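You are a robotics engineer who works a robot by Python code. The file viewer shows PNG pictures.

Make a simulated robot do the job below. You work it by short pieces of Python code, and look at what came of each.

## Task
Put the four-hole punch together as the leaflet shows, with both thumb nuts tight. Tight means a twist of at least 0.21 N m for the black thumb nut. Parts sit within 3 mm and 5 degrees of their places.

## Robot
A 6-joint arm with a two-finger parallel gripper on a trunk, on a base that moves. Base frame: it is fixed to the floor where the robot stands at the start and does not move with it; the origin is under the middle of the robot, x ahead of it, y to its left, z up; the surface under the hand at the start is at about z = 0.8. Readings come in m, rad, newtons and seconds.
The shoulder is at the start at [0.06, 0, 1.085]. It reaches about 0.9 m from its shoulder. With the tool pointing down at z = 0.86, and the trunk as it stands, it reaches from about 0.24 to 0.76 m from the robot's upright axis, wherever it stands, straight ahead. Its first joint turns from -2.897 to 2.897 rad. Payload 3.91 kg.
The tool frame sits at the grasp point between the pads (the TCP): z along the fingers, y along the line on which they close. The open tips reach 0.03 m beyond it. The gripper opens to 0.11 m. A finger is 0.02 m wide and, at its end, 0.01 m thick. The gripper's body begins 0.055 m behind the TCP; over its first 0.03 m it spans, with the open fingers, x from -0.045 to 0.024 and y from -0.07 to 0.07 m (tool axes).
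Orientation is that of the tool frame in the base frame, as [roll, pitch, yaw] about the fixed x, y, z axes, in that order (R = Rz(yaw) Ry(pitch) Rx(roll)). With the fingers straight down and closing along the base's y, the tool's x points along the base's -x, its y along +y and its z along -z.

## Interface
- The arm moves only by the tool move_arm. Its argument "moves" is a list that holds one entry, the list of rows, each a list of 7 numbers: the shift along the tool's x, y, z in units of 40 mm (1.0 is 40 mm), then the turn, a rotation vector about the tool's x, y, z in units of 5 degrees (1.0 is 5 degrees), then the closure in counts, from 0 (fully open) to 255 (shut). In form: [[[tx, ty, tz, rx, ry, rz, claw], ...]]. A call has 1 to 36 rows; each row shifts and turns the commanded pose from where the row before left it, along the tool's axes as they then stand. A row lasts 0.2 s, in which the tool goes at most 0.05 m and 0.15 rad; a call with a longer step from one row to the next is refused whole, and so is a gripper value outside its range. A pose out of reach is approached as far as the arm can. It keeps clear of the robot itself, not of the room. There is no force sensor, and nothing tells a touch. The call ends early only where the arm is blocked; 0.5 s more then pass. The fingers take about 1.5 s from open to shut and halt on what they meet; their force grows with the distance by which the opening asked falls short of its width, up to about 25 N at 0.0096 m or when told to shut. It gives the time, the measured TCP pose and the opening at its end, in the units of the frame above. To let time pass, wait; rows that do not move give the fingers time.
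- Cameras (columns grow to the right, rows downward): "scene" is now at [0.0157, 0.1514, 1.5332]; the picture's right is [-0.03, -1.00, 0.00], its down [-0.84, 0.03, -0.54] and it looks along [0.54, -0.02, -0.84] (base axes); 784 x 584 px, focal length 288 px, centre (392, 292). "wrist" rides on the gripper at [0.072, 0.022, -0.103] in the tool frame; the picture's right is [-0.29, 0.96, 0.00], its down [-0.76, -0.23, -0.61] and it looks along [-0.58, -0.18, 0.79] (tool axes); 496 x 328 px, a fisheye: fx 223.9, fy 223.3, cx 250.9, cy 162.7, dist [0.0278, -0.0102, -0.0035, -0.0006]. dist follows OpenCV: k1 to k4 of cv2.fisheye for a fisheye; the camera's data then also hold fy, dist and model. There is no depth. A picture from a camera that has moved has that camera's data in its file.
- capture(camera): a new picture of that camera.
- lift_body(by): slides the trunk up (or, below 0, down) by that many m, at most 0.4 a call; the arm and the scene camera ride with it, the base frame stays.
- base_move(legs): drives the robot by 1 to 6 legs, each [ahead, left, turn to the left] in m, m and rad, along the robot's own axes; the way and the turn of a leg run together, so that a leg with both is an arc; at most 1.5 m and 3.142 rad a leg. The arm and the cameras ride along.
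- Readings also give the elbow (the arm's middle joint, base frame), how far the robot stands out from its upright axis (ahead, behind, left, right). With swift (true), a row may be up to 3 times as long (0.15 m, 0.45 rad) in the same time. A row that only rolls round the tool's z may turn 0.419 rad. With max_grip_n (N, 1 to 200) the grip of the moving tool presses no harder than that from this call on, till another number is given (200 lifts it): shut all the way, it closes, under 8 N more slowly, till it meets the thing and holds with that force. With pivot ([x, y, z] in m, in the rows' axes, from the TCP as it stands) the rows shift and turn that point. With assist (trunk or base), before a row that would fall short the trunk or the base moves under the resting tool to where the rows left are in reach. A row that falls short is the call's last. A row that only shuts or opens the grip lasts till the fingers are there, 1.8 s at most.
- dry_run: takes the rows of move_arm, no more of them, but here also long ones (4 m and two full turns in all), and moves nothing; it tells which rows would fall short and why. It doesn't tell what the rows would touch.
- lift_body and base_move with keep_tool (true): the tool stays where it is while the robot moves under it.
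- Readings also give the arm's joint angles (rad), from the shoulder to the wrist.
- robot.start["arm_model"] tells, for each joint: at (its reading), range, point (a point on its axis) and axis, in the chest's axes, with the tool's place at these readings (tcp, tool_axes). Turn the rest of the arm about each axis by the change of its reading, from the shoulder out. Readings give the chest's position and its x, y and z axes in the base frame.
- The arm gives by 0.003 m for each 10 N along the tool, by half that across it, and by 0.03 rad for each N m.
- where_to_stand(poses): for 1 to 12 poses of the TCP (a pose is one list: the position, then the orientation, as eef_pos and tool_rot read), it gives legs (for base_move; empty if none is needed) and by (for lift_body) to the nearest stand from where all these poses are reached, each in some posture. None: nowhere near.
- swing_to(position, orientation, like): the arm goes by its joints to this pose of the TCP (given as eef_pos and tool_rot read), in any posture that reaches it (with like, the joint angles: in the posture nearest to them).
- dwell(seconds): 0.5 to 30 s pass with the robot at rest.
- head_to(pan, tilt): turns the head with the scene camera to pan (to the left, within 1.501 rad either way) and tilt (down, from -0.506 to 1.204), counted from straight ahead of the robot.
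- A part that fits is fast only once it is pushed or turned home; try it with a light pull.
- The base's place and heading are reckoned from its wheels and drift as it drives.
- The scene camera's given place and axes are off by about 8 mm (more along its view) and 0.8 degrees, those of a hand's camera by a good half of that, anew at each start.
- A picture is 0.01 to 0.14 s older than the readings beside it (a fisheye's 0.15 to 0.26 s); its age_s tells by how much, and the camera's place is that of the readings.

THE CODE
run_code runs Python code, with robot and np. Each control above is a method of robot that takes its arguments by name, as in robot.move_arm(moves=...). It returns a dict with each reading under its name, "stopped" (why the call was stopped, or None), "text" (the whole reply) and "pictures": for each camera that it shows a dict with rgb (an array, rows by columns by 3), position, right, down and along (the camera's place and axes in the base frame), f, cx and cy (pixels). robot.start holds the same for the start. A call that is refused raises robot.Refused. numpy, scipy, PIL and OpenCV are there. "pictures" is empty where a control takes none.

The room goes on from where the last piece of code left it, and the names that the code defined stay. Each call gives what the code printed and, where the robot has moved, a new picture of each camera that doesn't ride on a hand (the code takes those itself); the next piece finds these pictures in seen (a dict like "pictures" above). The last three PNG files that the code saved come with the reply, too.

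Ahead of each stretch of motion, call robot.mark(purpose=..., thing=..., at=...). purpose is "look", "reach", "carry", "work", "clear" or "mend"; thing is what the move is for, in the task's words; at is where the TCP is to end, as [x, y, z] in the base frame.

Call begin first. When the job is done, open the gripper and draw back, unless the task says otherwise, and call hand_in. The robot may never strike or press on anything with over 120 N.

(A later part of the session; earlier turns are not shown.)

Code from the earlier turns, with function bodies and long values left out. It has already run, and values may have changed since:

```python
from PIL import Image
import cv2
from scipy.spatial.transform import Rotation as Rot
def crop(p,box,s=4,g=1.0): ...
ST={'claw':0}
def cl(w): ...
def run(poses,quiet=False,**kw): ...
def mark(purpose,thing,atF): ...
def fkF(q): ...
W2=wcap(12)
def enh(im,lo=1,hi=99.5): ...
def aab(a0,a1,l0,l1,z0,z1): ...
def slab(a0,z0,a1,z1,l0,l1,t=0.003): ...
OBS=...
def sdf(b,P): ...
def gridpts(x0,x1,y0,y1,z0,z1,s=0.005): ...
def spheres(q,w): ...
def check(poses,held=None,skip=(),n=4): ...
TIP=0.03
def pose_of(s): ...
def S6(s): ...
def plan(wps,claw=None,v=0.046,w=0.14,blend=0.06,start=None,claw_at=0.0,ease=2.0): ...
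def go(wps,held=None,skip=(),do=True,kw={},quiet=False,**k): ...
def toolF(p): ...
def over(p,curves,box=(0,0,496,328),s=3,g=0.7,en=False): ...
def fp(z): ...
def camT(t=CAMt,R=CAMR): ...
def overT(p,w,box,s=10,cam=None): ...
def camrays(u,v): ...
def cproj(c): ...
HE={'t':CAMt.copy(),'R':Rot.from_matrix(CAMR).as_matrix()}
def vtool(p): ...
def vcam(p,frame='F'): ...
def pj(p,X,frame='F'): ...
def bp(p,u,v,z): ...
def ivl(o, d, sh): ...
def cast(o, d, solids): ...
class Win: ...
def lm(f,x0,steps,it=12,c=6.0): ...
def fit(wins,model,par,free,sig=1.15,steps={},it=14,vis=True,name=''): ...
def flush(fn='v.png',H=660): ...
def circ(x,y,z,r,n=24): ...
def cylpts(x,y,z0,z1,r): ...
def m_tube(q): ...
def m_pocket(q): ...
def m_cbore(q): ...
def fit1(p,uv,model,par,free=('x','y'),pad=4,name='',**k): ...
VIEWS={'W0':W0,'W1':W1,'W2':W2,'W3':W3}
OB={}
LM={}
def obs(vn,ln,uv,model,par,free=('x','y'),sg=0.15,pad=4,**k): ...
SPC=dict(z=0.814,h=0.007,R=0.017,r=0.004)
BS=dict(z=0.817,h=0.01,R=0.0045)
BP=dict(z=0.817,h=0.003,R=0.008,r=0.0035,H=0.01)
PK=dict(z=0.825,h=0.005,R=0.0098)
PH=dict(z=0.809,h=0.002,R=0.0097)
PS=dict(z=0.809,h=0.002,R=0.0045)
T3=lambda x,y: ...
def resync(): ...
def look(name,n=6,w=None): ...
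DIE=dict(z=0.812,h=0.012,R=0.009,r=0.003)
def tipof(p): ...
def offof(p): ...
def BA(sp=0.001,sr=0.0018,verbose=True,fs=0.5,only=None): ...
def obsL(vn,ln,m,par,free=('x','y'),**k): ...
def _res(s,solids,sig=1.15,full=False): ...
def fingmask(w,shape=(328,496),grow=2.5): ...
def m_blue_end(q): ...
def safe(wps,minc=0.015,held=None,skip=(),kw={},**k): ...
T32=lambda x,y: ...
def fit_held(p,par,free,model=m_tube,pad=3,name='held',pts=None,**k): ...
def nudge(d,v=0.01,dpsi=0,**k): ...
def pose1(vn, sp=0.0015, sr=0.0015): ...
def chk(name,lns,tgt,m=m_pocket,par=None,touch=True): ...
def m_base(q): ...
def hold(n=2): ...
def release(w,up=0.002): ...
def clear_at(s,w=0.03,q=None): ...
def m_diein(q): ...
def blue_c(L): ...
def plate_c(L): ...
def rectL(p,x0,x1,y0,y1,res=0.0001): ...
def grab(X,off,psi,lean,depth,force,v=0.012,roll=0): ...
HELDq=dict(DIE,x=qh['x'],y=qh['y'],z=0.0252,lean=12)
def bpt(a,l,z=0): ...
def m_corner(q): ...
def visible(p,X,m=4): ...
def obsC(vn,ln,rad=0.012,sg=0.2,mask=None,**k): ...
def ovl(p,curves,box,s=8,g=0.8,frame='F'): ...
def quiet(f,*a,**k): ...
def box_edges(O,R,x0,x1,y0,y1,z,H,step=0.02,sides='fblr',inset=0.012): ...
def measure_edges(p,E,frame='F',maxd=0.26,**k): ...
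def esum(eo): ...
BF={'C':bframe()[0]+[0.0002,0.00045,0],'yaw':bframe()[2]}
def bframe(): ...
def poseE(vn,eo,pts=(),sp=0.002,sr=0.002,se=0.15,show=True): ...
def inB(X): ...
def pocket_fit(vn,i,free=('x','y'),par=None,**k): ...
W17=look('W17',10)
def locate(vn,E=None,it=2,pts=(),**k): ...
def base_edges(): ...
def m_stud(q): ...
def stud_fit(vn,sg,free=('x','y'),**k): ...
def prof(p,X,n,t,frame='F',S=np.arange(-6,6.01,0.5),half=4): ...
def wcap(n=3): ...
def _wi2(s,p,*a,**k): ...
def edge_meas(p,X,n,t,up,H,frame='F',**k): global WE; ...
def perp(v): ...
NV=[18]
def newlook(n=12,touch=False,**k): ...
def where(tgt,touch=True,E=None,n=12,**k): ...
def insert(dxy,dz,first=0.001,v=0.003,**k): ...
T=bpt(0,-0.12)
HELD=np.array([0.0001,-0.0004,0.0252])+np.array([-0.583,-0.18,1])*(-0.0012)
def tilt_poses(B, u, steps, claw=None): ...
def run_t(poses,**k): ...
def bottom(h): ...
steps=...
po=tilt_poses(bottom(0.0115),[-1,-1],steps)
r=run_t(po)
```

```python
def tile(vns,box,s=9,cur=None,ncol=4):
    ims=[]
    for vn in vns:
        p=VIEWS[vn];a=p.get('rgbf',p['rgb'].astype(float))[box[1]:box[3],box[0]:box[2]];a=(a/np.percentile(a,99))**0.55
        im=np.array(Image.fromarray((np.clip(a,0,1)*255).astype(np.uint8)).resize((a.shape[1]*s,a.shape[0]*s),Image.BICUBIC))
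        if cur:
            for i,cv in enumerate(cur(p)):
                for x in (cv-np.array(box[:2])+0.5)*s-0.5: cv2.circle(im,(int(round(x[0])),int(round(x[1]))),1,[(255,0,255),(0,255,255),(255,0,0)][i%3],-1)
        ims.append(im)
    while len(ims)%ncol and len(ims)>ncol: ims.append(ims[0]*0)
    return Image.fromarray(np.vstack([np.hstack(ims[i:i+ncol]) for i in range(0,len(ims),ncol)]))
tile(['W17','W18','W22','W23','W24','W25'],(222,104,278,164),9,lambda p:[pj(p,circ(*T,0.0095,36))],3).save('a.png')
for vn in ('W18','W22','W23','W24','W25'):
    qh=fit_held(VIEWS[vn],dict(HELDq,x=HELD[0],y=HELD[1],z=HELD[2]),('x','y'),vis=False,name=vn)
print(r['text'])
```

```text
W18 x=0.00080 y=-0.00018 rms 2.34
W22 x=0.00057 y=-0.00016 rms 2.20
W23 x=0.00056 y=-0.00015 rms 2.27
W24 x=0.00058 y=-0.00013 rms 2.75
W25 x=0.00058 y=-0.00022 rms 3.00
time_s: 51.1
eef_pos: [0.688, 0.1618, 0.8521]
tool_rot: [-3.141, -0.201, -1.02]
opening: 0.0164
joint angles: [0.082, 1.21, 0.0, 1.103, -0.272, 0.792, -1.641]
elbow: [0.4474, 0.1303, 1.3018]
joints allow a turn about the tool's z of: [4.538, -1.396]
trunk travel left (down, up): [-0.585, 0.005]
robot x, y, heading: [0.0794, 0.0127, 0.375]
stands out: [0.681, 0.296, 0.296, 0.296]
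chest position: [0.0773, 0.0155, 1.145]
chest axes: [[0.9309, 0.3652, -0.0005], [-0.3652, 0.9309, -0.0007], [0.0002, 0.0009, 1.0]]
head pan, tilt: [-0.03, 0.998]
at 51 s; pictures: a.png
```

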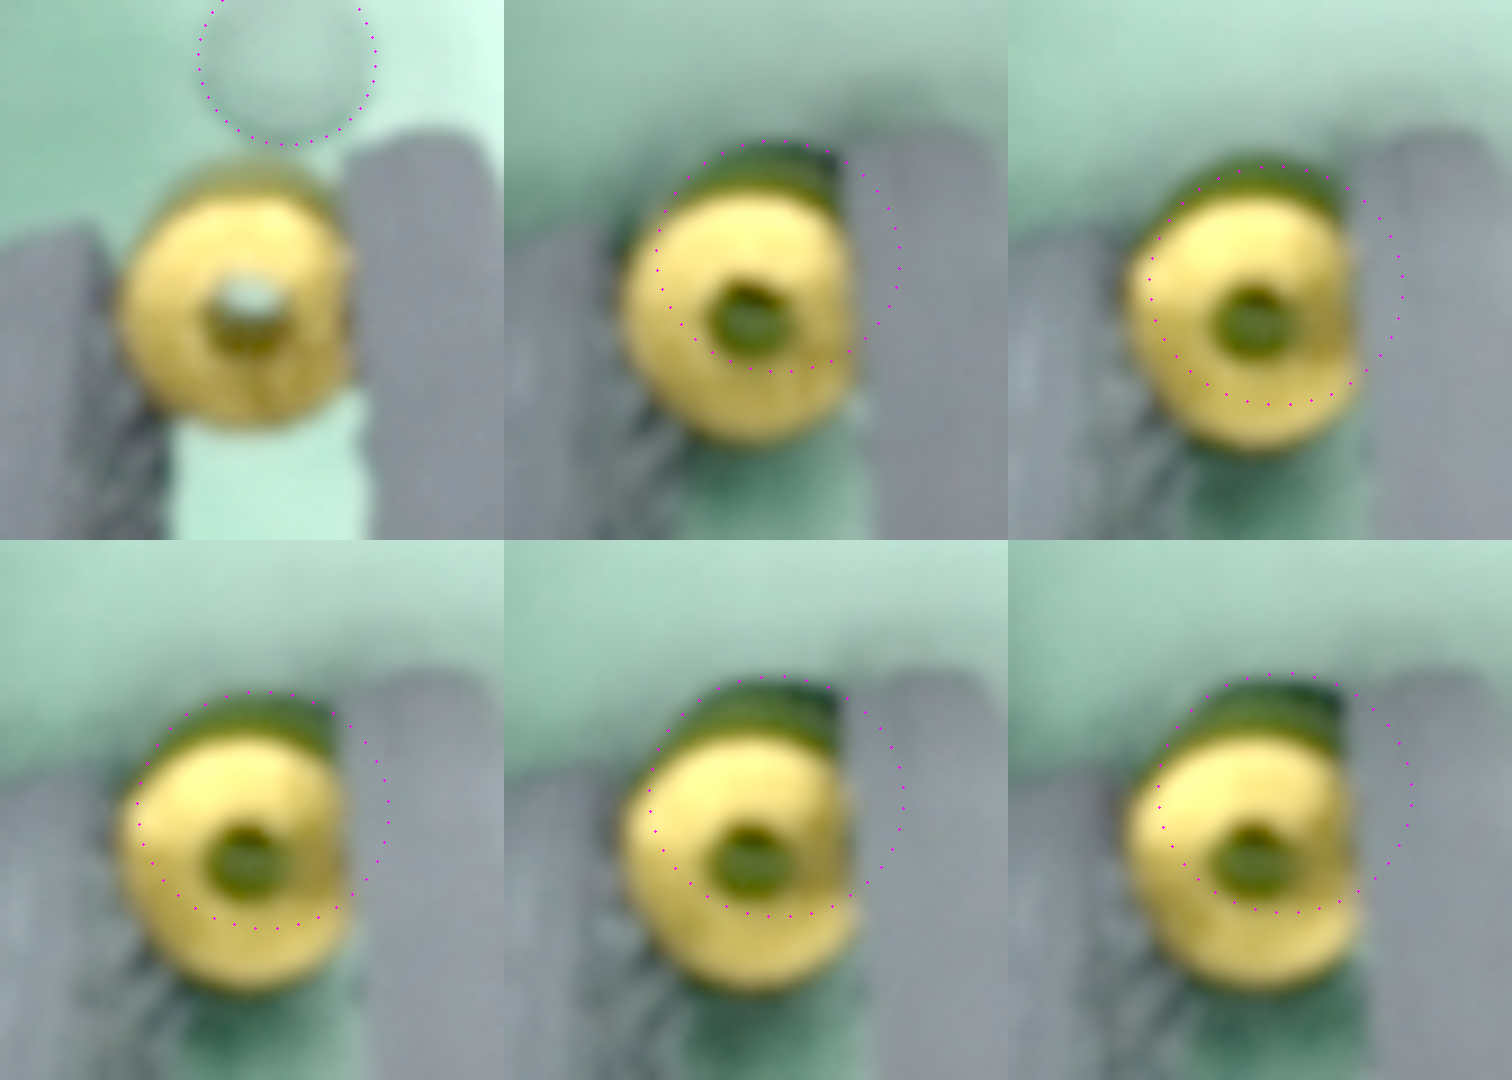

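```python
HELD=np.array([0.00057,-0.00017,0.024])
def tilt_abs(Bt,off,B,u,steps,Rbase=None):
    # Bt: true target of the pivot; off: free (true-cmd) offset; steps (tilt deg, along u, z)
    Rb_=ST['R'] if Rbase is None else Rbase;u=np.r_[u,0]/np.linalg.norm(u);ax=np.cross([0,0,1],u);out=[]
    for th,dr,dz in steps:
        R=Rot.from_rotvec(ax*np.radians(th)).as_matrix()@Rb_;out.append((Bt+u*dr+[0,0,dz]-off-R@B,R,ST['claw']))
    return out
Bp=bottom(0.0118);Rbase=ST['R'].copy();off=np.array([0.0005,-0.0008,0.0]);u=[0.35,-0.94]
po=tilt_abs(T,off,Bp,u,[(2,-0.001,0.001),(5,-0.0013,0.0025),(8,-0.0013,0.0025),(8,-0.0012,0.001),(8,-0.0005,-0.0004),(8,0.0005,-0.0014),(8,0.0012,-0.002),(8,0.0012,-0.002)]);check(po)
r=run_t(po)
def whereB(B,tgt,E=None,**k):
    vn=newlook(12,True);locate(vn,E,**k);P,R=vtool(VIEWS[vn]);d=P+R@B-tgt;print('pivot-target',(d*1000).round(2));return d
d=whereB(Bp,T)
```

```text
rows 8 ik err 0.0000 limit margin [2.73 0.82 0.99 2.63 1.12 1.18] |  body/studR 10@6, fing/studR 17@6, flange/studR 39@6, cam/studR 39@6
W26 corr [ 1.21 -0.83 -0.75] +- [0.12 0.07 0.13] [ 0.06 -0.    0.02] edges {'b': (4, 0.08), 'f': (7, 0.25), 'r': (6, 0.02)} pts [] tip-cmd [ 1.21 -1.17  2.38]
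pivot-target [ 1.08 -1.46  0.39]
at 53 s; pictures: scene
```

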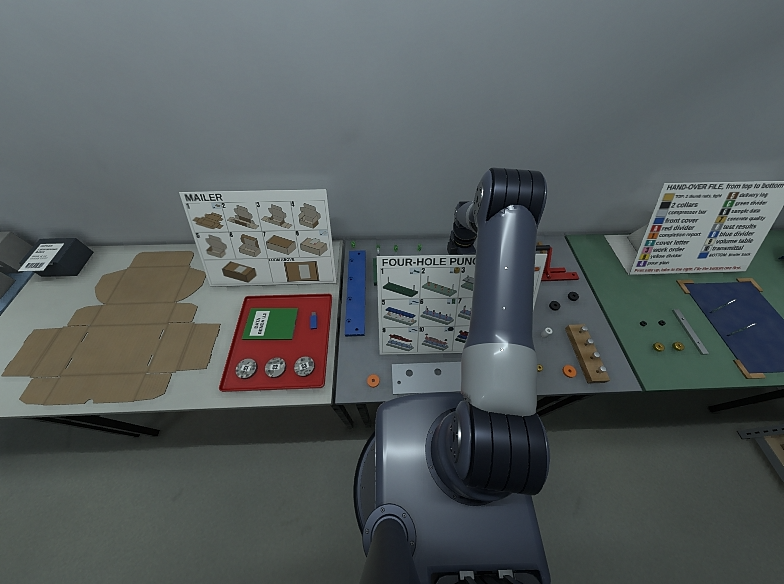

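```python
tile(['W23','W25','W26'],(205,95,295,170),6,lambda p:[pj(p,circ(*T,0.0095,36))],3).save('a.png')
for vn in ('W17','W23','W25','W26'):
    qh=fit_held(VIEWS[vn],dict(HELDq,x=HELD[0],y=HELD[1],z=HELD[2]),('x','y','lean') if vn in('W17',) else ('x','y'),name=vn)
flush(H=450)
fp_=np.array([[x,sg*y,0.03] for sg in(1,-1) for x in(-0.009,0.009) for y in (0.0083,0.018)])
for vn in ['W10','W11','W12','W13']+['W%d'%i for i in range(18,27)]:
    P,R=vtool(VIEWS[vn]);z=(P+fp_@R.T)[:,2]-T[2];print(vn,'finger corners above base',(z*1000).round(1),'tip-cmd z %.1f'%(offof(VIEWS[vn])[2]*1000))
for vn in ('W7','W16'):
    P,R=vtool(VIEWS[vn]);z=(P+fp_@R.T)[:,2]-(LM['S1'][2]-0.007);print(vn,'finger corners above table',(z*1000).round(1),'tip-cmd z %.1f'%(offof(VIEWS[vn])[2]*1000))
```

```text
W17 x=0.00065 y=-0.00041 lean=10.5681 rms 2.41
W23 x=0.00057 y=-0.00017 rms 2.28
W25 x=0.00057 y=-0.00023 rms 3.01
W26 x=0.00099 y=-0.00022 rms 2.90
W10 finger corners above base [8.6 8.6 8.6 8.6 8.5 8.5 8.6 8.6] tip-cmd z -1.5
W11 finger corners above base [8.3 8.3 8.3 8.4 8.3 8.3 8.3 8.3] tip-cmd z 3.8
W12 finger corners above base [6.3 6.4 6.4 6.4 6.3 6.3 6.3 6.3] tip-cmd z 0.3
W13 finger corners above base [4.5 4.6 4.5 4.6 4.5 4.5 4.5 4.5] tip-cmd z 1.5
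W18 finger corners above base [ 9.8  9.8 13.4 13.4  9.8  9.8 13.4 13.4] tip-cmd z -0.3
W19 finger corners above base [4.1 4.1 7.7 7.7 4.1 4.1 7.7 7.8] tip-cmd z 0.8
W20 finger corners above base [4.  3.9 7.6 7.6 4.  4.  7.6 7.7] tip-cmd z 4.2
W21 finger corners above base [3.5 3.5 7.2 7.1 3.6 3.6 7.2 7.2] tip-cmd z 1.3
W22 finger corners above base [3.4 3.4 7.1 7.1 3.4 3.4 7.  7. ] tip-cmd z 4.6
W23 finger corners above base [5.1 5.1 8.7 8.7 5.1 5.1 8.7 8.7] tip-cmd z 0.1
W24 finger corners above base [3.4 3.4 7.  7.  3.4 3.4 7.  7. ] tip-cmd z 2.4
W25 finger corners above base [4.1 4.1 7.6 7.6 4.1 4.1 7.6 7.6] tip-cmd z 6.3
W26 finger corners above base [5.7 6.  6.9 7.2 5.2 4.9 6.4 6.1] tip-cmd z 2.4
W7 finger corners above table [6.2 6.2 6.2 6.2 6.2 6.3 6.2 6.2] tip-cmd z -1.0
W16 finger corners above table [3.3 3.3 6.9 6.9 3.3 3.2 6.9 6.9] tip-cmd z 1.3
at 53 s; pictures: a.png, v.png
```

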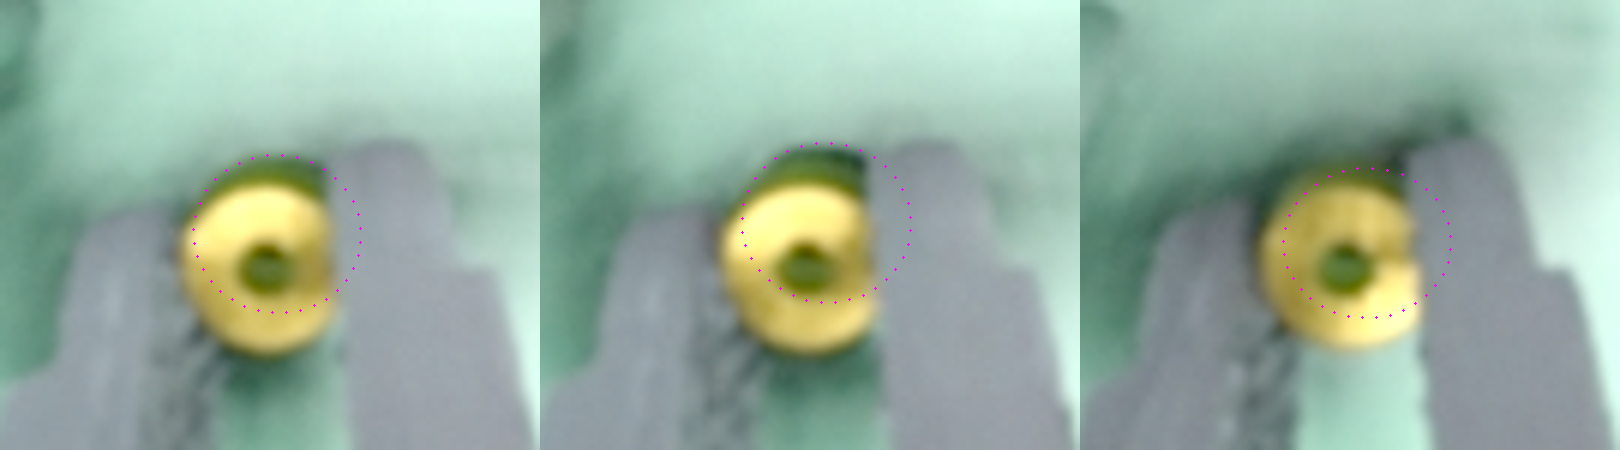

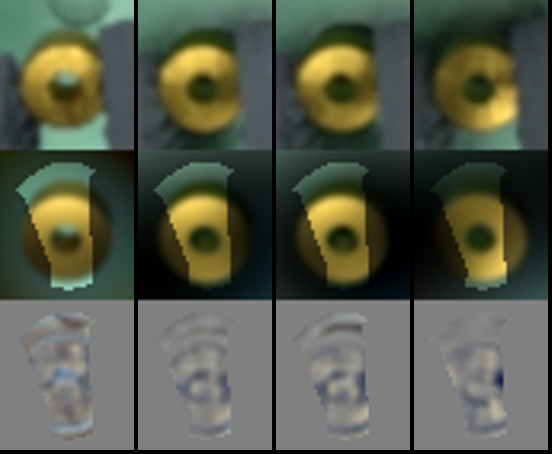

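```python
off=np.array([0.0009,-0.0008,0.0])
po=tilt_abs(T,off,Bp,u,[(6,0.0008,-0.002),(3,0.0006,-0.0026),(0,0.0004,-0.0033),(0,0.0003,-0.004),(0,0.0003,-0.004)],Rbase)
r=run_t(po)
d=whereB(Bp,T)
vn='W%d'%NV[0];qh=fit_held(VIEWS[vn],dict(HELDq,x=HELD[0],y=HELD[1],z=HELD[2]),('x','y'),name=vn,vis=False)
P,R=vtool(VIEWS[vn]);print(((P+fp_@R.T)[:,2]-T[2])*1000)
tile(['W23','W26',vn],(205,95,295,170),6,lambda p:[pj(p,circ(*T,0.0095,36))],3).save('a.png')
```

```text
W27 corr [ 0.78 -1.52  1.14] +- [0.1  0.07 0.13] [-0.01 -0.01 -0.08] edges {'b': (4, 0.01), 'f': (7, 0.07), 'r': (9, 0.03)} pts [] tip-cmd [ 2.48 -2.34  3.5 ]
pivot-target [ 1.68 -1.8  -0.5 ]
W27 x=0.00046 y=-0.00020 rms 2.61
[3.4552 3.4499 7.1597 7.1545 3.4641 3.4693 7.1686 7.1739]
at 54 s; pictures: scene, a.png
```

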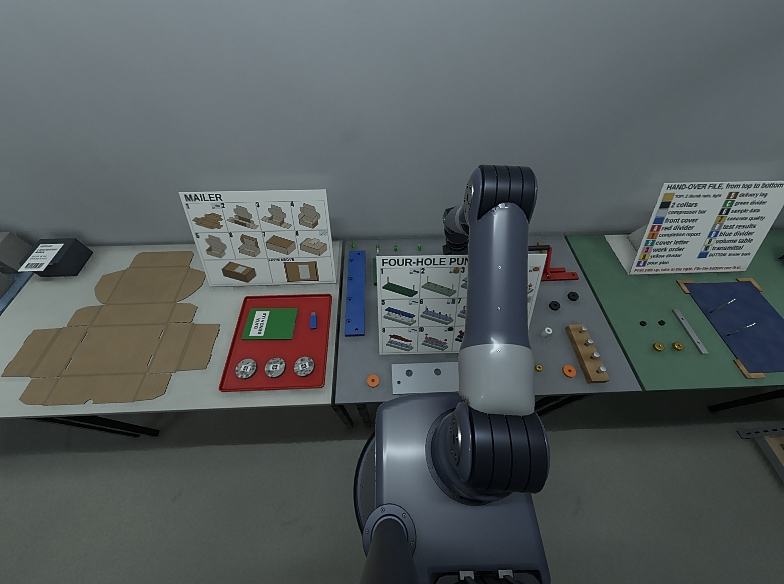

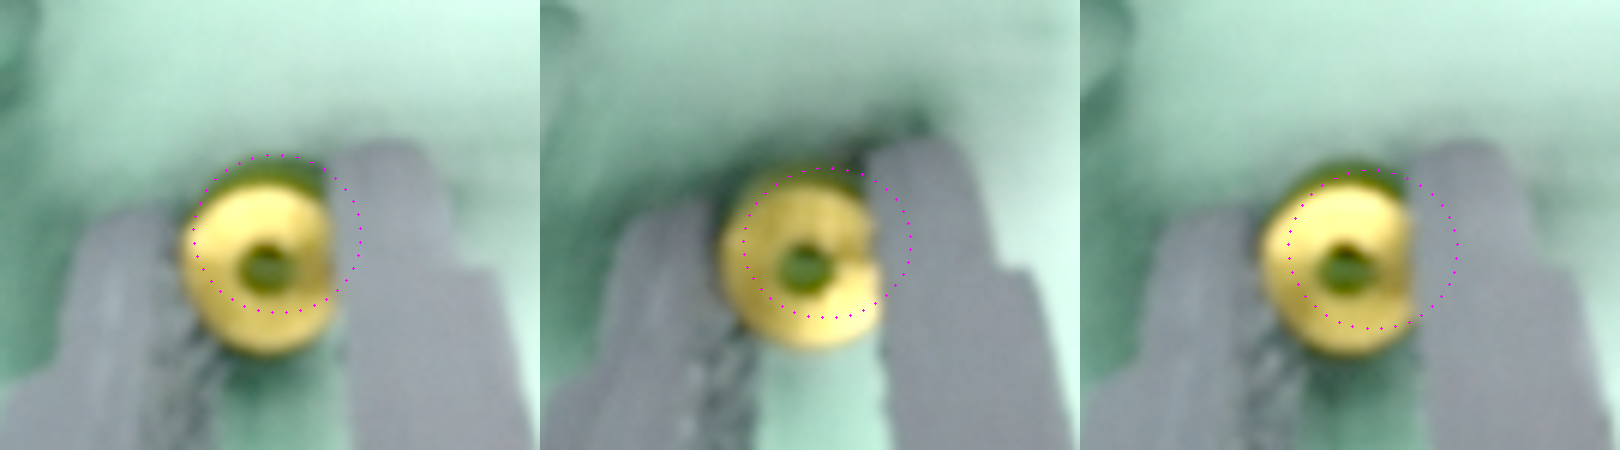

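```python
HELD=np.array([0.00046,-0.0002,0.024]);Bp=bottom(0.0113)
r=nudge([-0.0002,0.0002,0.0046],v=0.004,quiet=True);r=run(hold(1),quiet=True)
d=whereB(Bp,T)
```

```text
W28 corr [ 1.17 -0.72 -0.31] +- [0.11 0.07 0.13] [ 0.02 -0.   -0.09] edges {'b': (4, 0.03), 'f': (7, 0.09), 'r': (9, 0.06)} pts [] tip-cmd [ 2.45 -1.36  0.23]
pivot-target [ 1.46 -0.5   1.31]
at 55 s; pictures: scene
```

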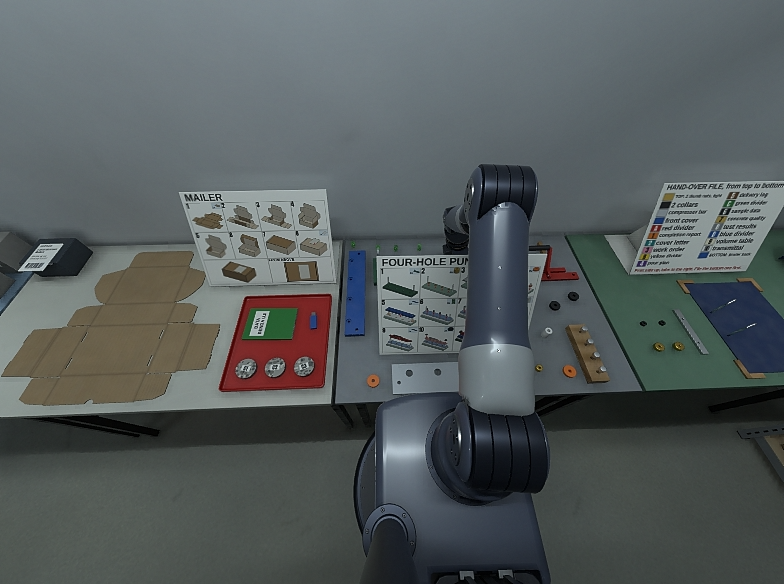

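```python
r=nudge([-0.0015,0.0004,-0.0005],quiet=True);r=run(hold(1),quiet=True)
d=whereB(Bp,T);print(r['joint angles'])
```

```text
W29 corr [ 0.82 -1.27 -0.16] +- [0.1  0.07 0.13] [ 0.01 -0.    0.04] edges {'b': (5, 0.02), 'f': (7, 0.07), 'r': (9, 0.07)} pts [] tip-cmd [ 1.87 -1.49  0.22]
pivot-target [-0.61 -0.23  0.8 ]
[0.084, 1.203, 0.0, 1.117, -0.281, 0.787, -1.635]
at 56 s; pictures: scene
```

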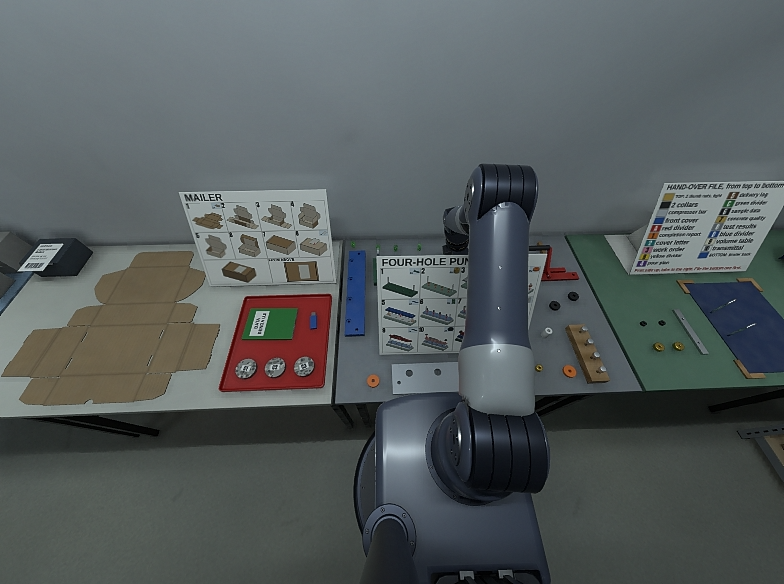

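```python
r=insert([0.0001,0.0001],0.0025,first=0.0012,v=0.002)
d=whereB(Bp,T);print(r['joint angles'])
```

```text
W30 corr [ 0.79 -0.63 -0.63] +- [0.1  0.07 0.13] [ 0.02  0.   -0.1 ] edges {'b': (5, 0.03), 'f': (7, 0.07), 'r': (9, 0.09)} pts [] tip-cmd [ 1.86 -1.24  1.94]
pivot-target [-0.54  0.11  0.02]
[0.082, 1.206, 0.0, 1.114, -0.283, 0.787, -1.634]
at 57 s; pictures: scene
```

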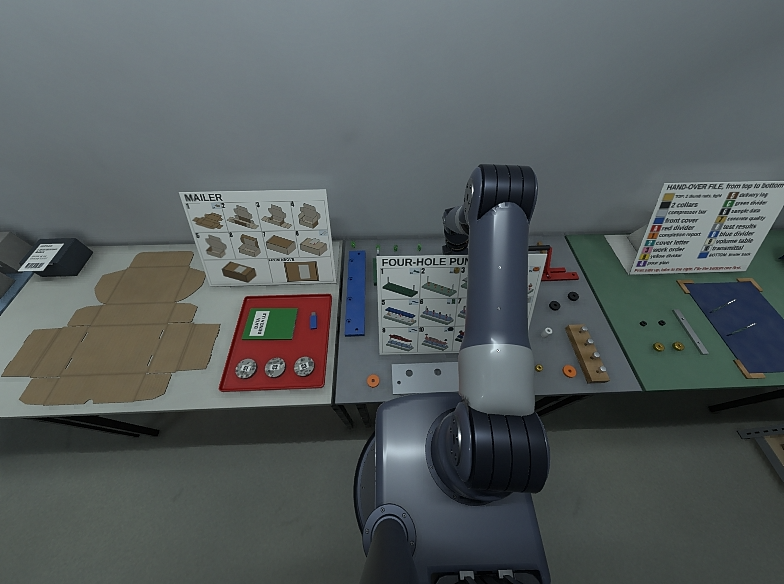

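```python
mark('clear','brass die',T+[0,0,0.036])
r=release(0.026,0);r=run(hold(1),quiet=True)
d=whereB(Bp,T);print(r['joint angles'],r['opening'])
vn='W%d'%NV[0];P,R=vtool(VIEWS[vn]);print(((P+fp_@R.T)[:,2]-T[2])*1000)
tile(['W30',vn],(205,95,295,170),8,lambda p:[pj(p,circ(*T,0.0095,36)),pj(p,circ(*(T+[0,0,0.0075]),0.009,36))],3).save('a.png')
```

```text
W31 corr [ 0.7  -0.63 -0.67] +- [0.11 0.08 0.15] [ 0.04  0.   -0.08] edges {'b': (4, 0.06), 'f': (4, 0.06), 'r': (9, 0.03)} pts [] tip-cmd [ 1.27 -1.59  1.96]
pivot-target [-1.13 -0.25  0.04]
[0.082, 1.206, 0.0, 1.114, -0.283, 0.789, -1.634] 0.026
[3.5638 3.5901 7.2329 7.2591 3.519  3.4928 7.188  7.1618]
at 58 s; pictures: scene, a.png
```

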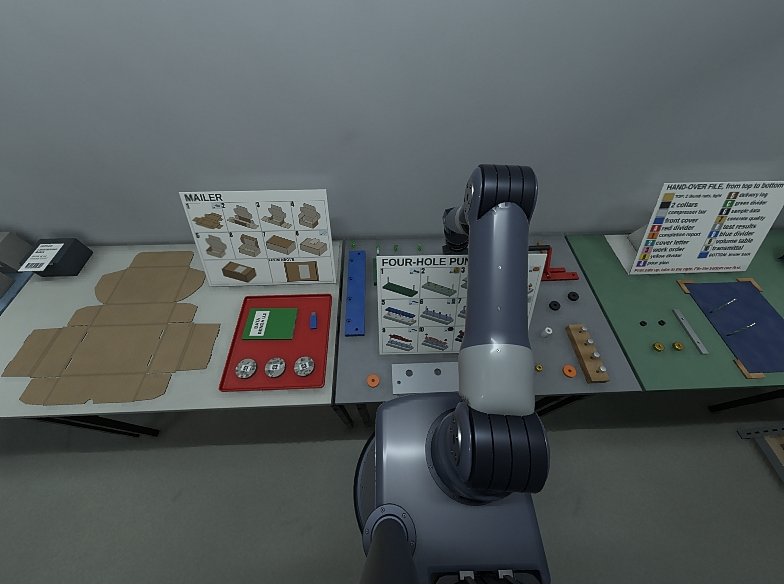

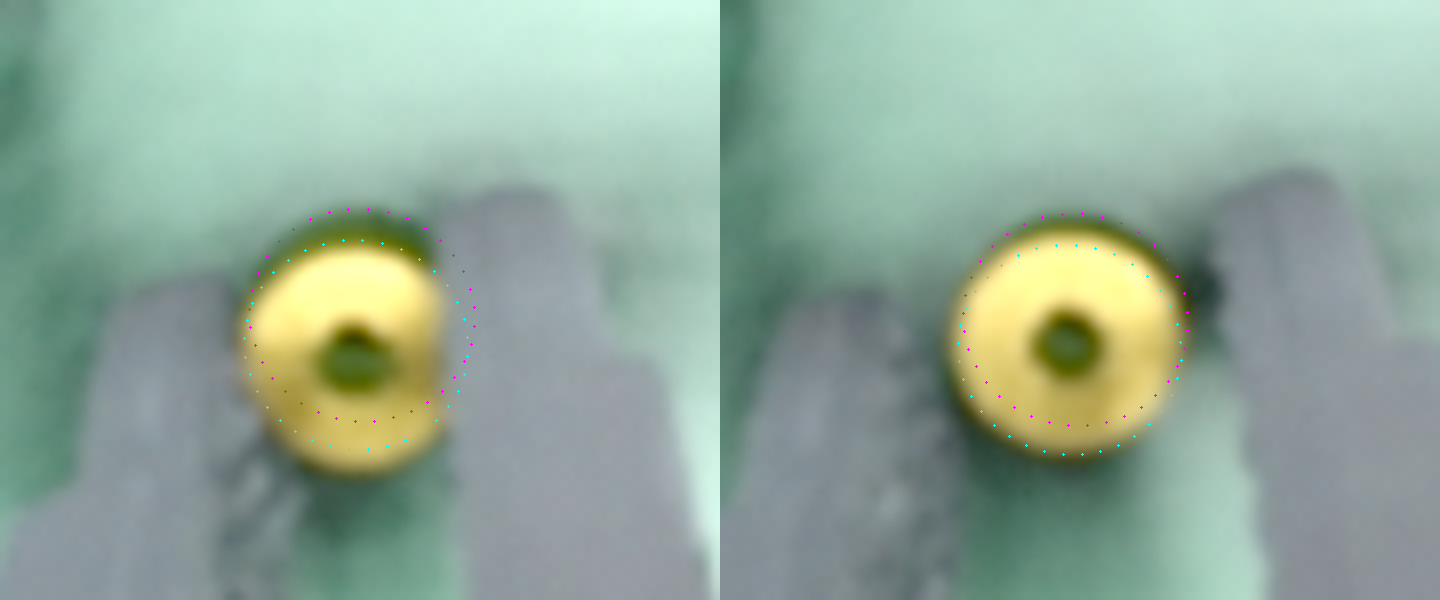

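```python
import re
DZ=0.0035
# shift the camera mount and everything measured with it
HE['t']=HE['t']-[0,0,DZ]
for k in LM: LM[k]=LM[k]+[0,0,DZ]
BF['C']=BF['C']+[0,0,DZ]
for d_ in (DIE,SPC,BS,BP,PK,PH,PS): d_['z']+=DZ
TV=0.03-DZ
src=BA.__code__
import types
consts=tuple(TV if (isinstance(c_,float) and c_==0.03) else c_ for c_ in src.co_consts)
def patch(co): return co.replace(co_consts=tuple(patch(c_) if isinstance(c_,types.CodeType) else (TV if isinstance(c_,float) and c_==0.03 else c_) for c_ in co.co_consts))
BA.__code__=patch(BA.__code__)
def fingmask(w,shape=(328,496),grow=2.5):
    m=np.zeros(shape,np.uint8)
    for sg in (1,-1):
        for bx in ((-0.009,0.009,w/2,w/2+0.0095,-0.058,TV),(-0.009,0.009,w/2+0.004,w/2+0.0145,-0.058,TV-0.02),(-0.009,0.009,w/2+0.004,w/2+0.016,-0.058,TV-0.042)):
            u=cproj((gridpts(*bx)*[1,sg,1]-HE['t'])@HE['R']); cv2.fillConvexPoly(m,cv2.convexHull(np.round(u*16).astype(np.int32)),1,shift=4)
    cv2.fillPoly(m,[np.array([[0,260],[105,236],[160,230],[220,221],[300,205],[405,179],[434,226],[496,328],[0,328]],np.int32)],1)
    from scipy.ndimage import distance_transform_edt as edt
    m=edt(m==0)>grow
    vv,uu=np.mgrid[:328,:496]; return m&(np.hypot(uu-250.9,vv-162.7)<243)
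q=obs('W17','D4',T32(437,110),m_tube,dict(DIE,z=LM['D4'][2]),('x','y'),sg=0.25)
for vn in ('W17',):
    for i,ln in ((3,'P4'),):
        Y=pocket_fit(vn,i,vis=False);OB[(vn,ln)]=(*pj(VIEWS[vn],Y),0.2)
P1old=(LM['P1']+LM['P4'])/2
BA(only=('D3','D4','S1','S2','P1','P4','ph2','bsN','lfTR'),sp=0.0012)
BF['C']=BF['C']+((LM['P1']+LM['P4'])/2-P1old);print(BF)
flush(H=330)
def setstuds():
    for nm,sg in (('studL',1),('studR',-1)):
        X=bpt(0.025,0.15*sg);OBS[nm]=aab(X[0]-0.004,X[0]+0.004,X[1]-0.004,X[1]+0.004,0.81,X[2]+0.095)
setstuds();OBS['leaflet']=slab(0.35,0.803,0.504,1.064,-0.251,0.179)
print('wall',[bp(W17,*T32(u_,v_),0.8005)[0] for u_,v_ in ((310,100),(345,300),(450,600))])
D4=LM['D4']
for psi,ln in ((0,-15),(-5,-15),(-10,-15),(0,-12),(-10,-12),(-15,-15),(-10,-18),(5,-12)): clear_at((D4[0],D4[1],D4[2]-0.004,psi,ln),0.034)
```

```text
W17 D4 x=0.7604 y=-0.1882 rms 2.48
W17 pocket 4 [-0.06  0.9 ] {} rms 1.46
cost 104.6 dt mm [-0.77 -0.05  3.88] +- [0.42 0.36 0.43] dr deg [-0.1   -0.241 -0.146] +- [0.097 0.13  0.104] hx 0.0091 stands {0: array([-0.0001, -0.0015, -0.0015]), 1: array([ 0.    , -0.0011,  0.0022])}
big: {}
W13 [-0.21 -0.05  0.66] [-0.016  0.     0.007] ('tip-cmd', array([-0.17,  0.25,  1.74]), array([ 0.16, -0.02, -0.28]))
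W14 [-1.42  0.13 -0.13] [ 0.027 -0.009 -0.013] ('tip-cmd', array([-0.15,  0.46,  1.39]), array([0.04, 0.15, 0.2 ]))
W15 [-0.26 -2.1  -1.09] [-0.053  0.093  0.025] ('tip-cmd', array([ 0.15, -1.64,  1.29]), array([0.24, 0.04, 0.09]))
W16 [-0.63 -0.64  0.04] [ 0.035 -0.061  0.003] ('tip-cmd', array([ 0.49, -1.21,  1.03]), array([0.25, 0.05, 0.07]))
W17 [ 1.   -0.41 -3.2 ] [-0.016  0.051  0.052] ('tip-cmd', array([-1.37, -0.48, -3.69]), array([ 0.52,  0.02, -0.06]))
D3 [ 0.3026 -0.2743  0.8118] [1.2 1.1 1. ] 2
D4 [ 0.7584 -0.187   0.8117] [1.1 0.8 1. ] 2
P1 [0.6379 0.149  0.8204] [0.5 0.4 0.7] 9
P4 [ 0.6487 -0.0909  0.8202] [0.6 0.5 0.7] 9
S1 [0.2755 0.1944 0.8085] [0.5 0.6 0.8] 6
S2 [ 0.2928 -0.358   0.8085] [1.4 1.3 0.9] 2
bsN [0.426  0.2455 0.8158] [0.5 0.4 0.8] 7
lfTR [ 0.5032 -0.2472  1.0632] [1.5 4.1 3. ] 2
ph2 [0.2957 0.0129 0.8076] [0.6 0.7 1. ] 2
{'C': array([0.6435, 0.0295, 0.8203]), 'yaw': np.float64(0.044714344825962066)}
wall [np.float64(0.8195732044297892), np.float64(0.8204170208319795), np.float64(0.8148201343024348)]
[  0.758  -0.187   0.808   0.    -15.   ] ik 0.0000 q [ 0.3   1.46  0.59  0.1   0.84 -0.36] body/handle 14, body/studR 19, fore/leaflet 21
[  0.758  -0.187   0.808  -5.    -15.   ] ik 0.0000 q [ 0.29  1.45  0.6   0.07  0.83 -0.25] cam/studR 14, body/handle 17, fore/leaflet 22
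[  0.758  -0.187   0.808 -10.    -15.   ] ik 0.0000 q [ 0.28  1.45  0.61  0.04  0.82 -0.13] cam/studR 5, body/wall 18, body/handle 21
[  0.758  -0.187   0.808   0.    -12.   ] ik 0.0000 q [ 0.29  1.49  0.5   0.07  0.94 -0.33] body/handle 17, fore/leaflet 18, cam/studR 21
[  0.758  -0.187   0.808 -10.    -12.   ] ik 0.0000 q [ 0.28  1.49  0.52  0.03  0.93 -0.12] cam/studR 4, body/wall 14, fore/leaflet 20
[  0.758  -0.187   0.808 -15.    -15.   ] ik 0.0000 q [ 0.28  1.45  0.61  0.01  0.82 -0.02] cam/studR -3, body/wall 13, fore/leaflet 23
[  0.758  -0.187   0.808 -10.    -18.   ] ik 0.0000 q [ 0.29  1.42  0.69  0.05  0.72 -0.15] cam/studR 7, body/handle 21, body/studR 22
[  0.758  -0.187   0.808   5.    -12.   ] ik 0.0000 q [ 0.3   1.5   0.49  0.1   0.96 -0.44] fore/leaflet 17, body/wall 19, body/handle 20
at 58 s; pictures: v.png
```

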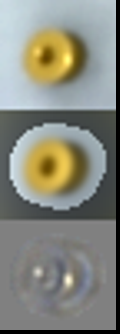

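```python
uvD4=OB.pop(('W17','D4'));OB.pop(('W17','P4'))
P1old=(LM['P1']+LM['P4'])/2
BA(verbose=False,sp=0.0012)
BF['C']=BF['C']+((LM['P1']+LM['P4'])/2-P1old);setstuds()
locate('W17');pocket_fit('W17',3,vis=False)
D4=bp(W17,*uvD4[:2],BF['C'][2]-0.018+0.0115-0.0015);print(D4,LM['D4'],BF)
mark('reach','brass die',(D4[0],D4[1],0.838))
s=ST['s']
wps=[(s[0],s[1],0.88,100,12),(s[0]+0.01,s[1]-0.01,0.97,85,8),(0.74,-0.18,0.98,0,-15),(D4[0],D4[1],0.90,0,-15),(D4[0],D4[1],0.835,0,-15)]
r=safe(wps,minc=0.012,claw=cl(0.034),claw_at=0.2);r=run(hold(1),quiet=True)
vn=newlook();enh(crop(VIEWS[vn],(0,0,496,260),3.2,0.8)).save('b.png')
```

```text
cost 90.7 dt mm [-1.28 -0.2   3.71] +- [0.42 0.36 0.44] dr deg [-0.162 -0.051 -0.125] +- [0.1   0.135 0.11 ] hx 0.0090 stands {0: array([ 0.0005, -0.0019, -0.0014]), 1: array([ 0.0007, -0.0017,  0.0022])}
big: {}
W17 corr [ 0.97 -0.69  0.56] +- [0.22 0.2  0.21] [-0.01 -0.01 -0.08] edges {'b': (5, 0.03), 'f': (7, 0.07), 'r': (9, 0.05)} pts [] tip-cmd [-1.38 -0.74  0.07]
W17 pocket 4 [0.1  0.03] {} rms 1.65
[ 0.7607 -0.189   0.8118] [ 0.7565 -0.1853  0.8123] {'C': array([0.6436, 0.0294, 0.8198]), 'yaw': np.float64(0.044714344825962066)}
rows 19 ik 0.0000 lim 0.57 fing/studR 14@2, body/studR 26@0, body/handle 26@18, body/wall 28@18
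t 61.8 meas [ 0.7534 -0.1899  0.8633] err mm [ 0.5 -0.8 -0.7] rot err [ 0.25 -0.01  0.04] open 0.0346 q [0.304, 1.405, 0.0, 0.611, 0.105, 0.878, -0.361]
at 62 s; pictures: scene, b.png
```

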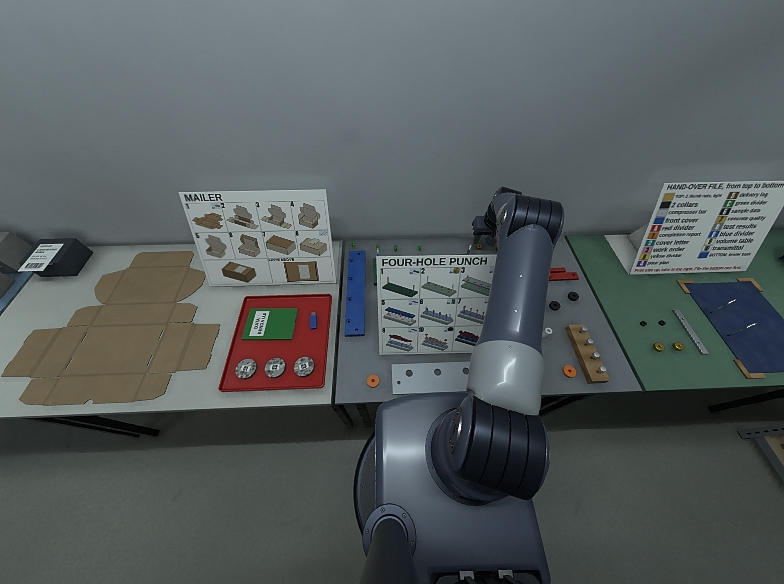

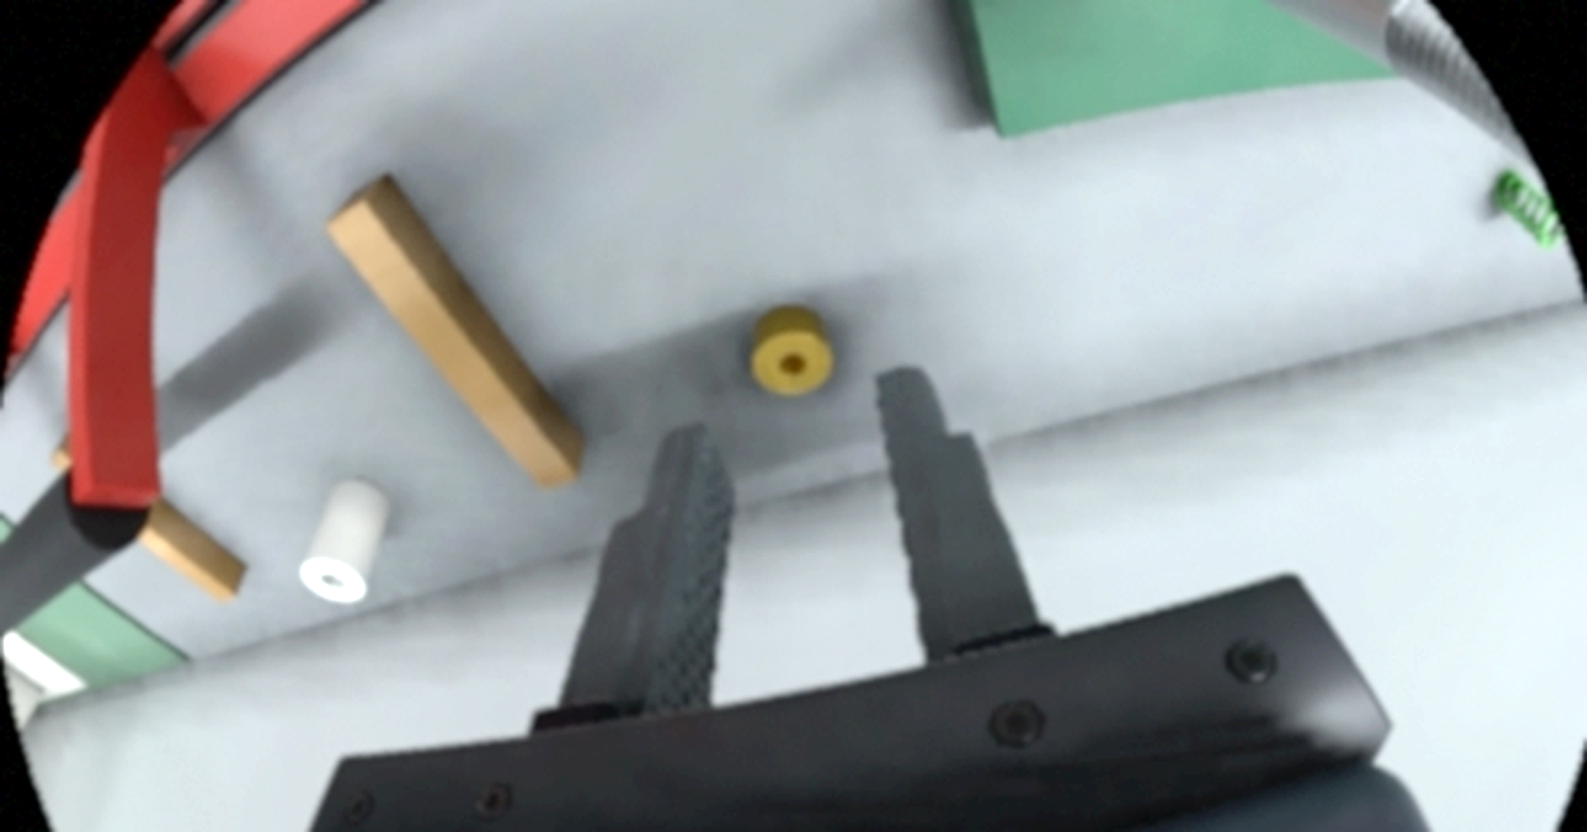

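```python
locate(vn)
q=fit1(VIEWS[vn],T32(792,361),m_tube,dict(DIE,z=0.8125),('x','y','R','h'),name='D4')
def trip(obs):
    A=np.zeros((3,3));b=np.zeros(3)
    for p,uv in obs:
        o,R=vcam(p);d=R@camrays(np.array(float(uv[0])),np.array(float(uv[1])));M=np.eye(3)-np.outer(d,d);A+=M;b+=M@o
    X=np.linalg.solve(A,b);print('tri',X,[np.round(pj(p,X)-uv[:2],2) for p,uv in obs]);return X
uvn=pj(VIEWS[vn],[q['x'],q['y'],q['z']])
X=trip([(W17,np.array(uvD4[:2])),(VIEWS[vn],uvn)])
q2=fit([Win(W17,cylpts(X[0],X[1],0.801,0.813,0.009),pad=4),Win(VIEWS[vn],cylpts(X[0],X[1],0.801,0.813,0.009),pad=4)],m_tube,dict(DIE,x=X[0],y=X[1],z=X[2]),['x','y','z','R','h'],name='joint');flush(H=400)
print(tipof(VIEWS[vn]),offof(VIEWS[vn]))
SL2=trip([(W2,np.array(T3(423,487))),(VIEWS[vn],np.array(T32(333,579)))])
```

```text
W32 corr [-0.67 -3.48 -1.  ] +- [0.92 0.56 1.92] [-0.02 -0.    0.03] edges {'b': (5, 0.03), 'r': (1, 0.01)} pts [] tip-cmd [ 0.19 -4.03 -1.67]
D4 x=0.7608 y=-0.1934 R=0.00929 h=0.01054 rms 1.44
tri [ 0.7657 -0.1927  0.8048] [array([-1.  , -1.49]), array([ 2.08, -1.77])]
joint x=0.7630 y=-0.1938 z=0.8097 R=0.00944 h=0.00751 rms 3.32
[ 0.7609 -0.193   0.8333] [ 0.0002 -0.004  -0.0017]
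tri [ 0.7648 -0.3295  0.8359] [array([-0.51, -0.28]), array([1.52, 0.47])]
at 62 s; pictures: v.png
```

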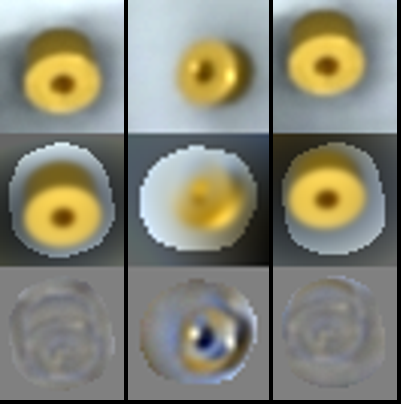

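```python
D4=bp(W17,*uvD4[:2],0.8128)
p=VIEWS[vn];poseE(vn,[e for e in p['eo'] if e['nm']=='b'],[(D4,uvn,0.4)],sp=0.001)
Xd=bp(p,*uvn,0.8128);print(D4,Xd,tipof(p))
OBS_=dict(OBS)
r=grab(Xd,offof(p),0,-15,0.0045,14)
vn=newlook();p=VIEWS[vn];locate(vn,it=1);poseE(vn,[e for e in p['eo'] if e['nm']=='b'],sp=0.001)
P,R=vtool(p);g=R.T@(Xd-P);print('expected in tool',g)
qh=fit_held(p,dict(DIE,x=g[0],y=0,z=g[2],lean=-15),('x','y'));flush(H=450)
enh(crop(p,(190,80,320,180),10,0.8)).save('b.png')
```

```text
W32 corr [-0.85  0.99 -1.01] +- [0.48 0.32 0.89] [-0.    0.01  0.03] edges {'b': (5, 0.03)} pts [[0.04, -0.21]] tip-cmd [-0.    0.45 -1.69]
[ 0.7601 -0.1888  0.8128] [ 0.7603 -0.1889  0.8128] [ 0.7607 -0.1886  0.8333]
t 64.6 meas [ 0.7527 -0.1904  0.8374] err mm [ 0.1 -1.1 -1.6] rot err [ 0.25 -0.01  0.04] open 0.0162 q [0.305, 1.456, 0.0, 0.588, 0.108, 0.853, -0.368]
W33 corr [-0.94  0.53 -0.37] +- [1.03 0.57 1.69] [-0.01 -0.    0.02] edges {'b': (5, 0.03), 'r': (1, 0.0)} pts [] tip-cmd [-0.33 -0.47 -1.89]
W33 corr [-0.84 -0.03 -0.48] +- [0.6  1.   0.95] [-0.01 -0.    0.02] edges {'b': (5, 0.03)} pts [] tip-cmd [-0.23 -1.03 -1.99]
expected in tool [-0.0015  0.0015  0.0254]
held x=-0.00215 y=-0.00013 rms 1.46
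at 65 s; pictures: scene, v.png, b.png
```

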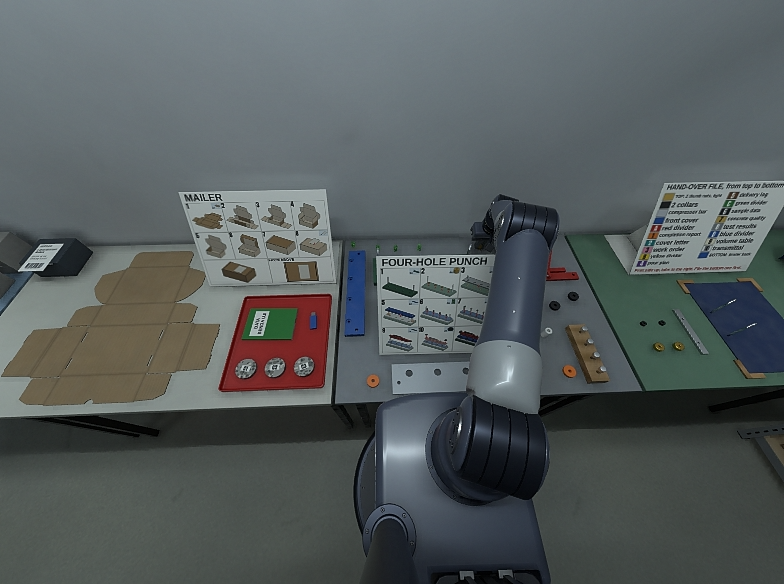

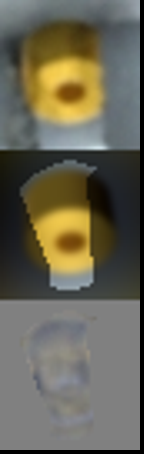

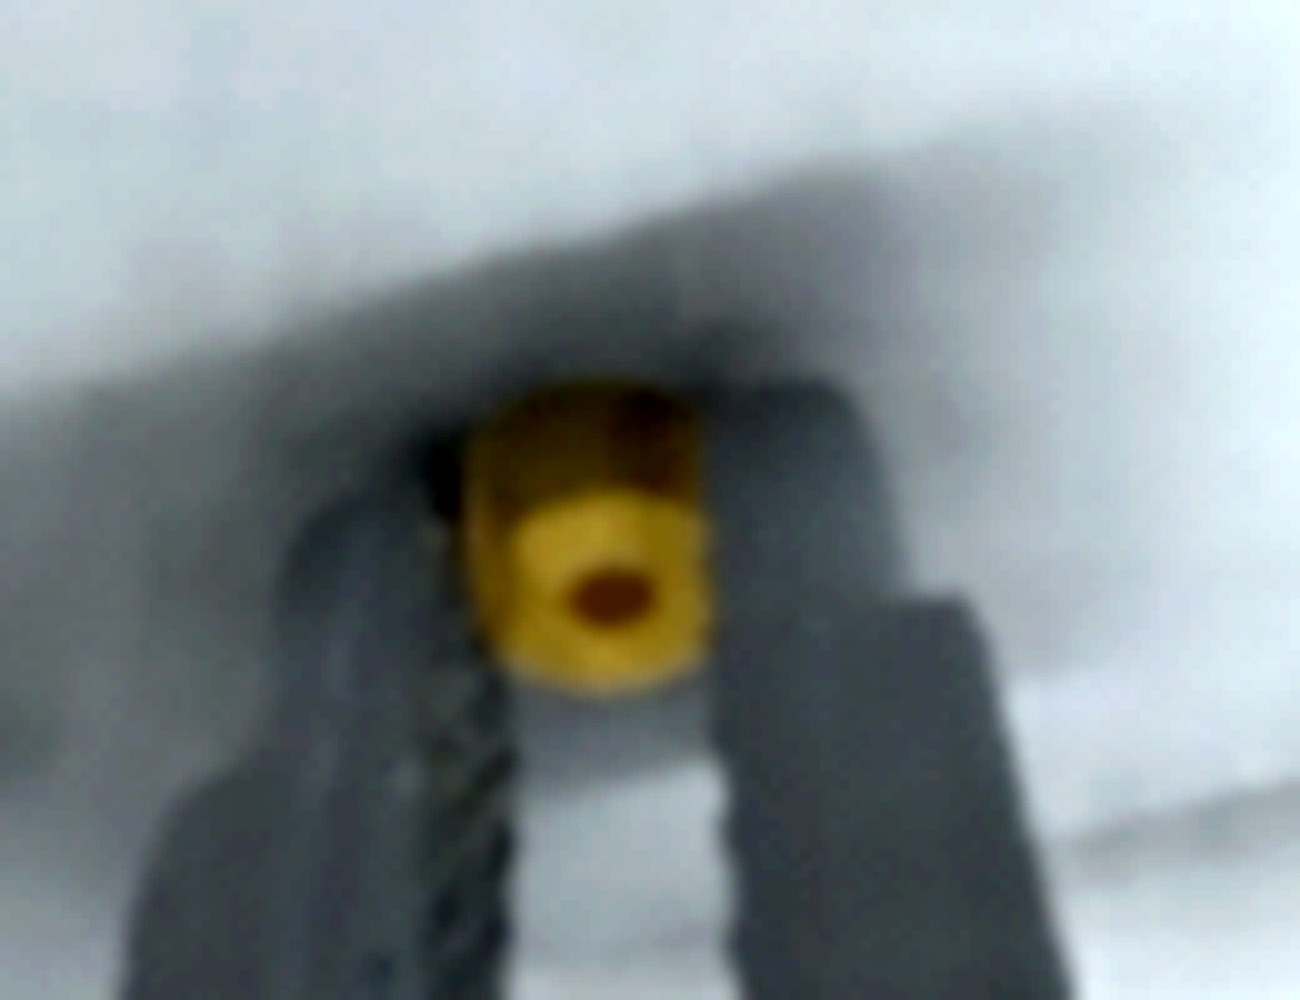

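```python
HELDq=dict(DIE,x=qh['x']-0.0002,y=qh['y'],z=g[2]+0.0004,lean=-15)
T=bpt(0,-0.04);s=ST['s']
mark('carry','brass die',T+[0,0,0.035])
wps=[(s[0],s[1],0.90,0,-15),(0.735,-0.17,0.975,-5,-15),(T[0]+0.01,T[1]-0.02,0.97,-80,-15),(T[0],T[1],0.90,-90,-15),(T[0],T[1],T[2]+0.032,-90,-15)]
r=safe(wps,minc=0.012);r=run(hold(1),quiet=True)
vn=newlook();p=VIEWS[vn];enh(crop(p,(0,0,496,260),3.2,0.8)).save('b.png')
locate(vn,maxd=0.3)
qh=fit_held(p,HELDq,('x','y'))
Y=pocket_fit(vn,2);flush(H=400)
```

```text
rows 17 ik 0.0000 lim 0.56 body/handle 20@0, body/wall 28@0, body/studR 28@0, cam/studR 32@0
t 68.4 meas [ 0.646  -0.003   0.8816] err mm [ 0.6 -0.2  0.8] rot err [0.33 0.09 0.1 ] open 0.0161 q [-0.08, 1.159, 0.0, 1.101, -0.321, 0.927, 1.85]
W34 corr [ 1.87  1.13 -0.87] +- [0.17 0.6  0.09] [-0.29 -0.01  0.04] edges {'b': (13, 0.09), 'f': (10, 0.06), 'r': (2, 0.01)} pts [] tip-cmd [ 1.84 -0.12  0.61]
held x=-0.00186 y=-0.00073 rms 2.06
W34 pocket 3 [-0.02 -0.67] {} rms 0.87
at 69 s; pictures: scene, b.png, v.png
```

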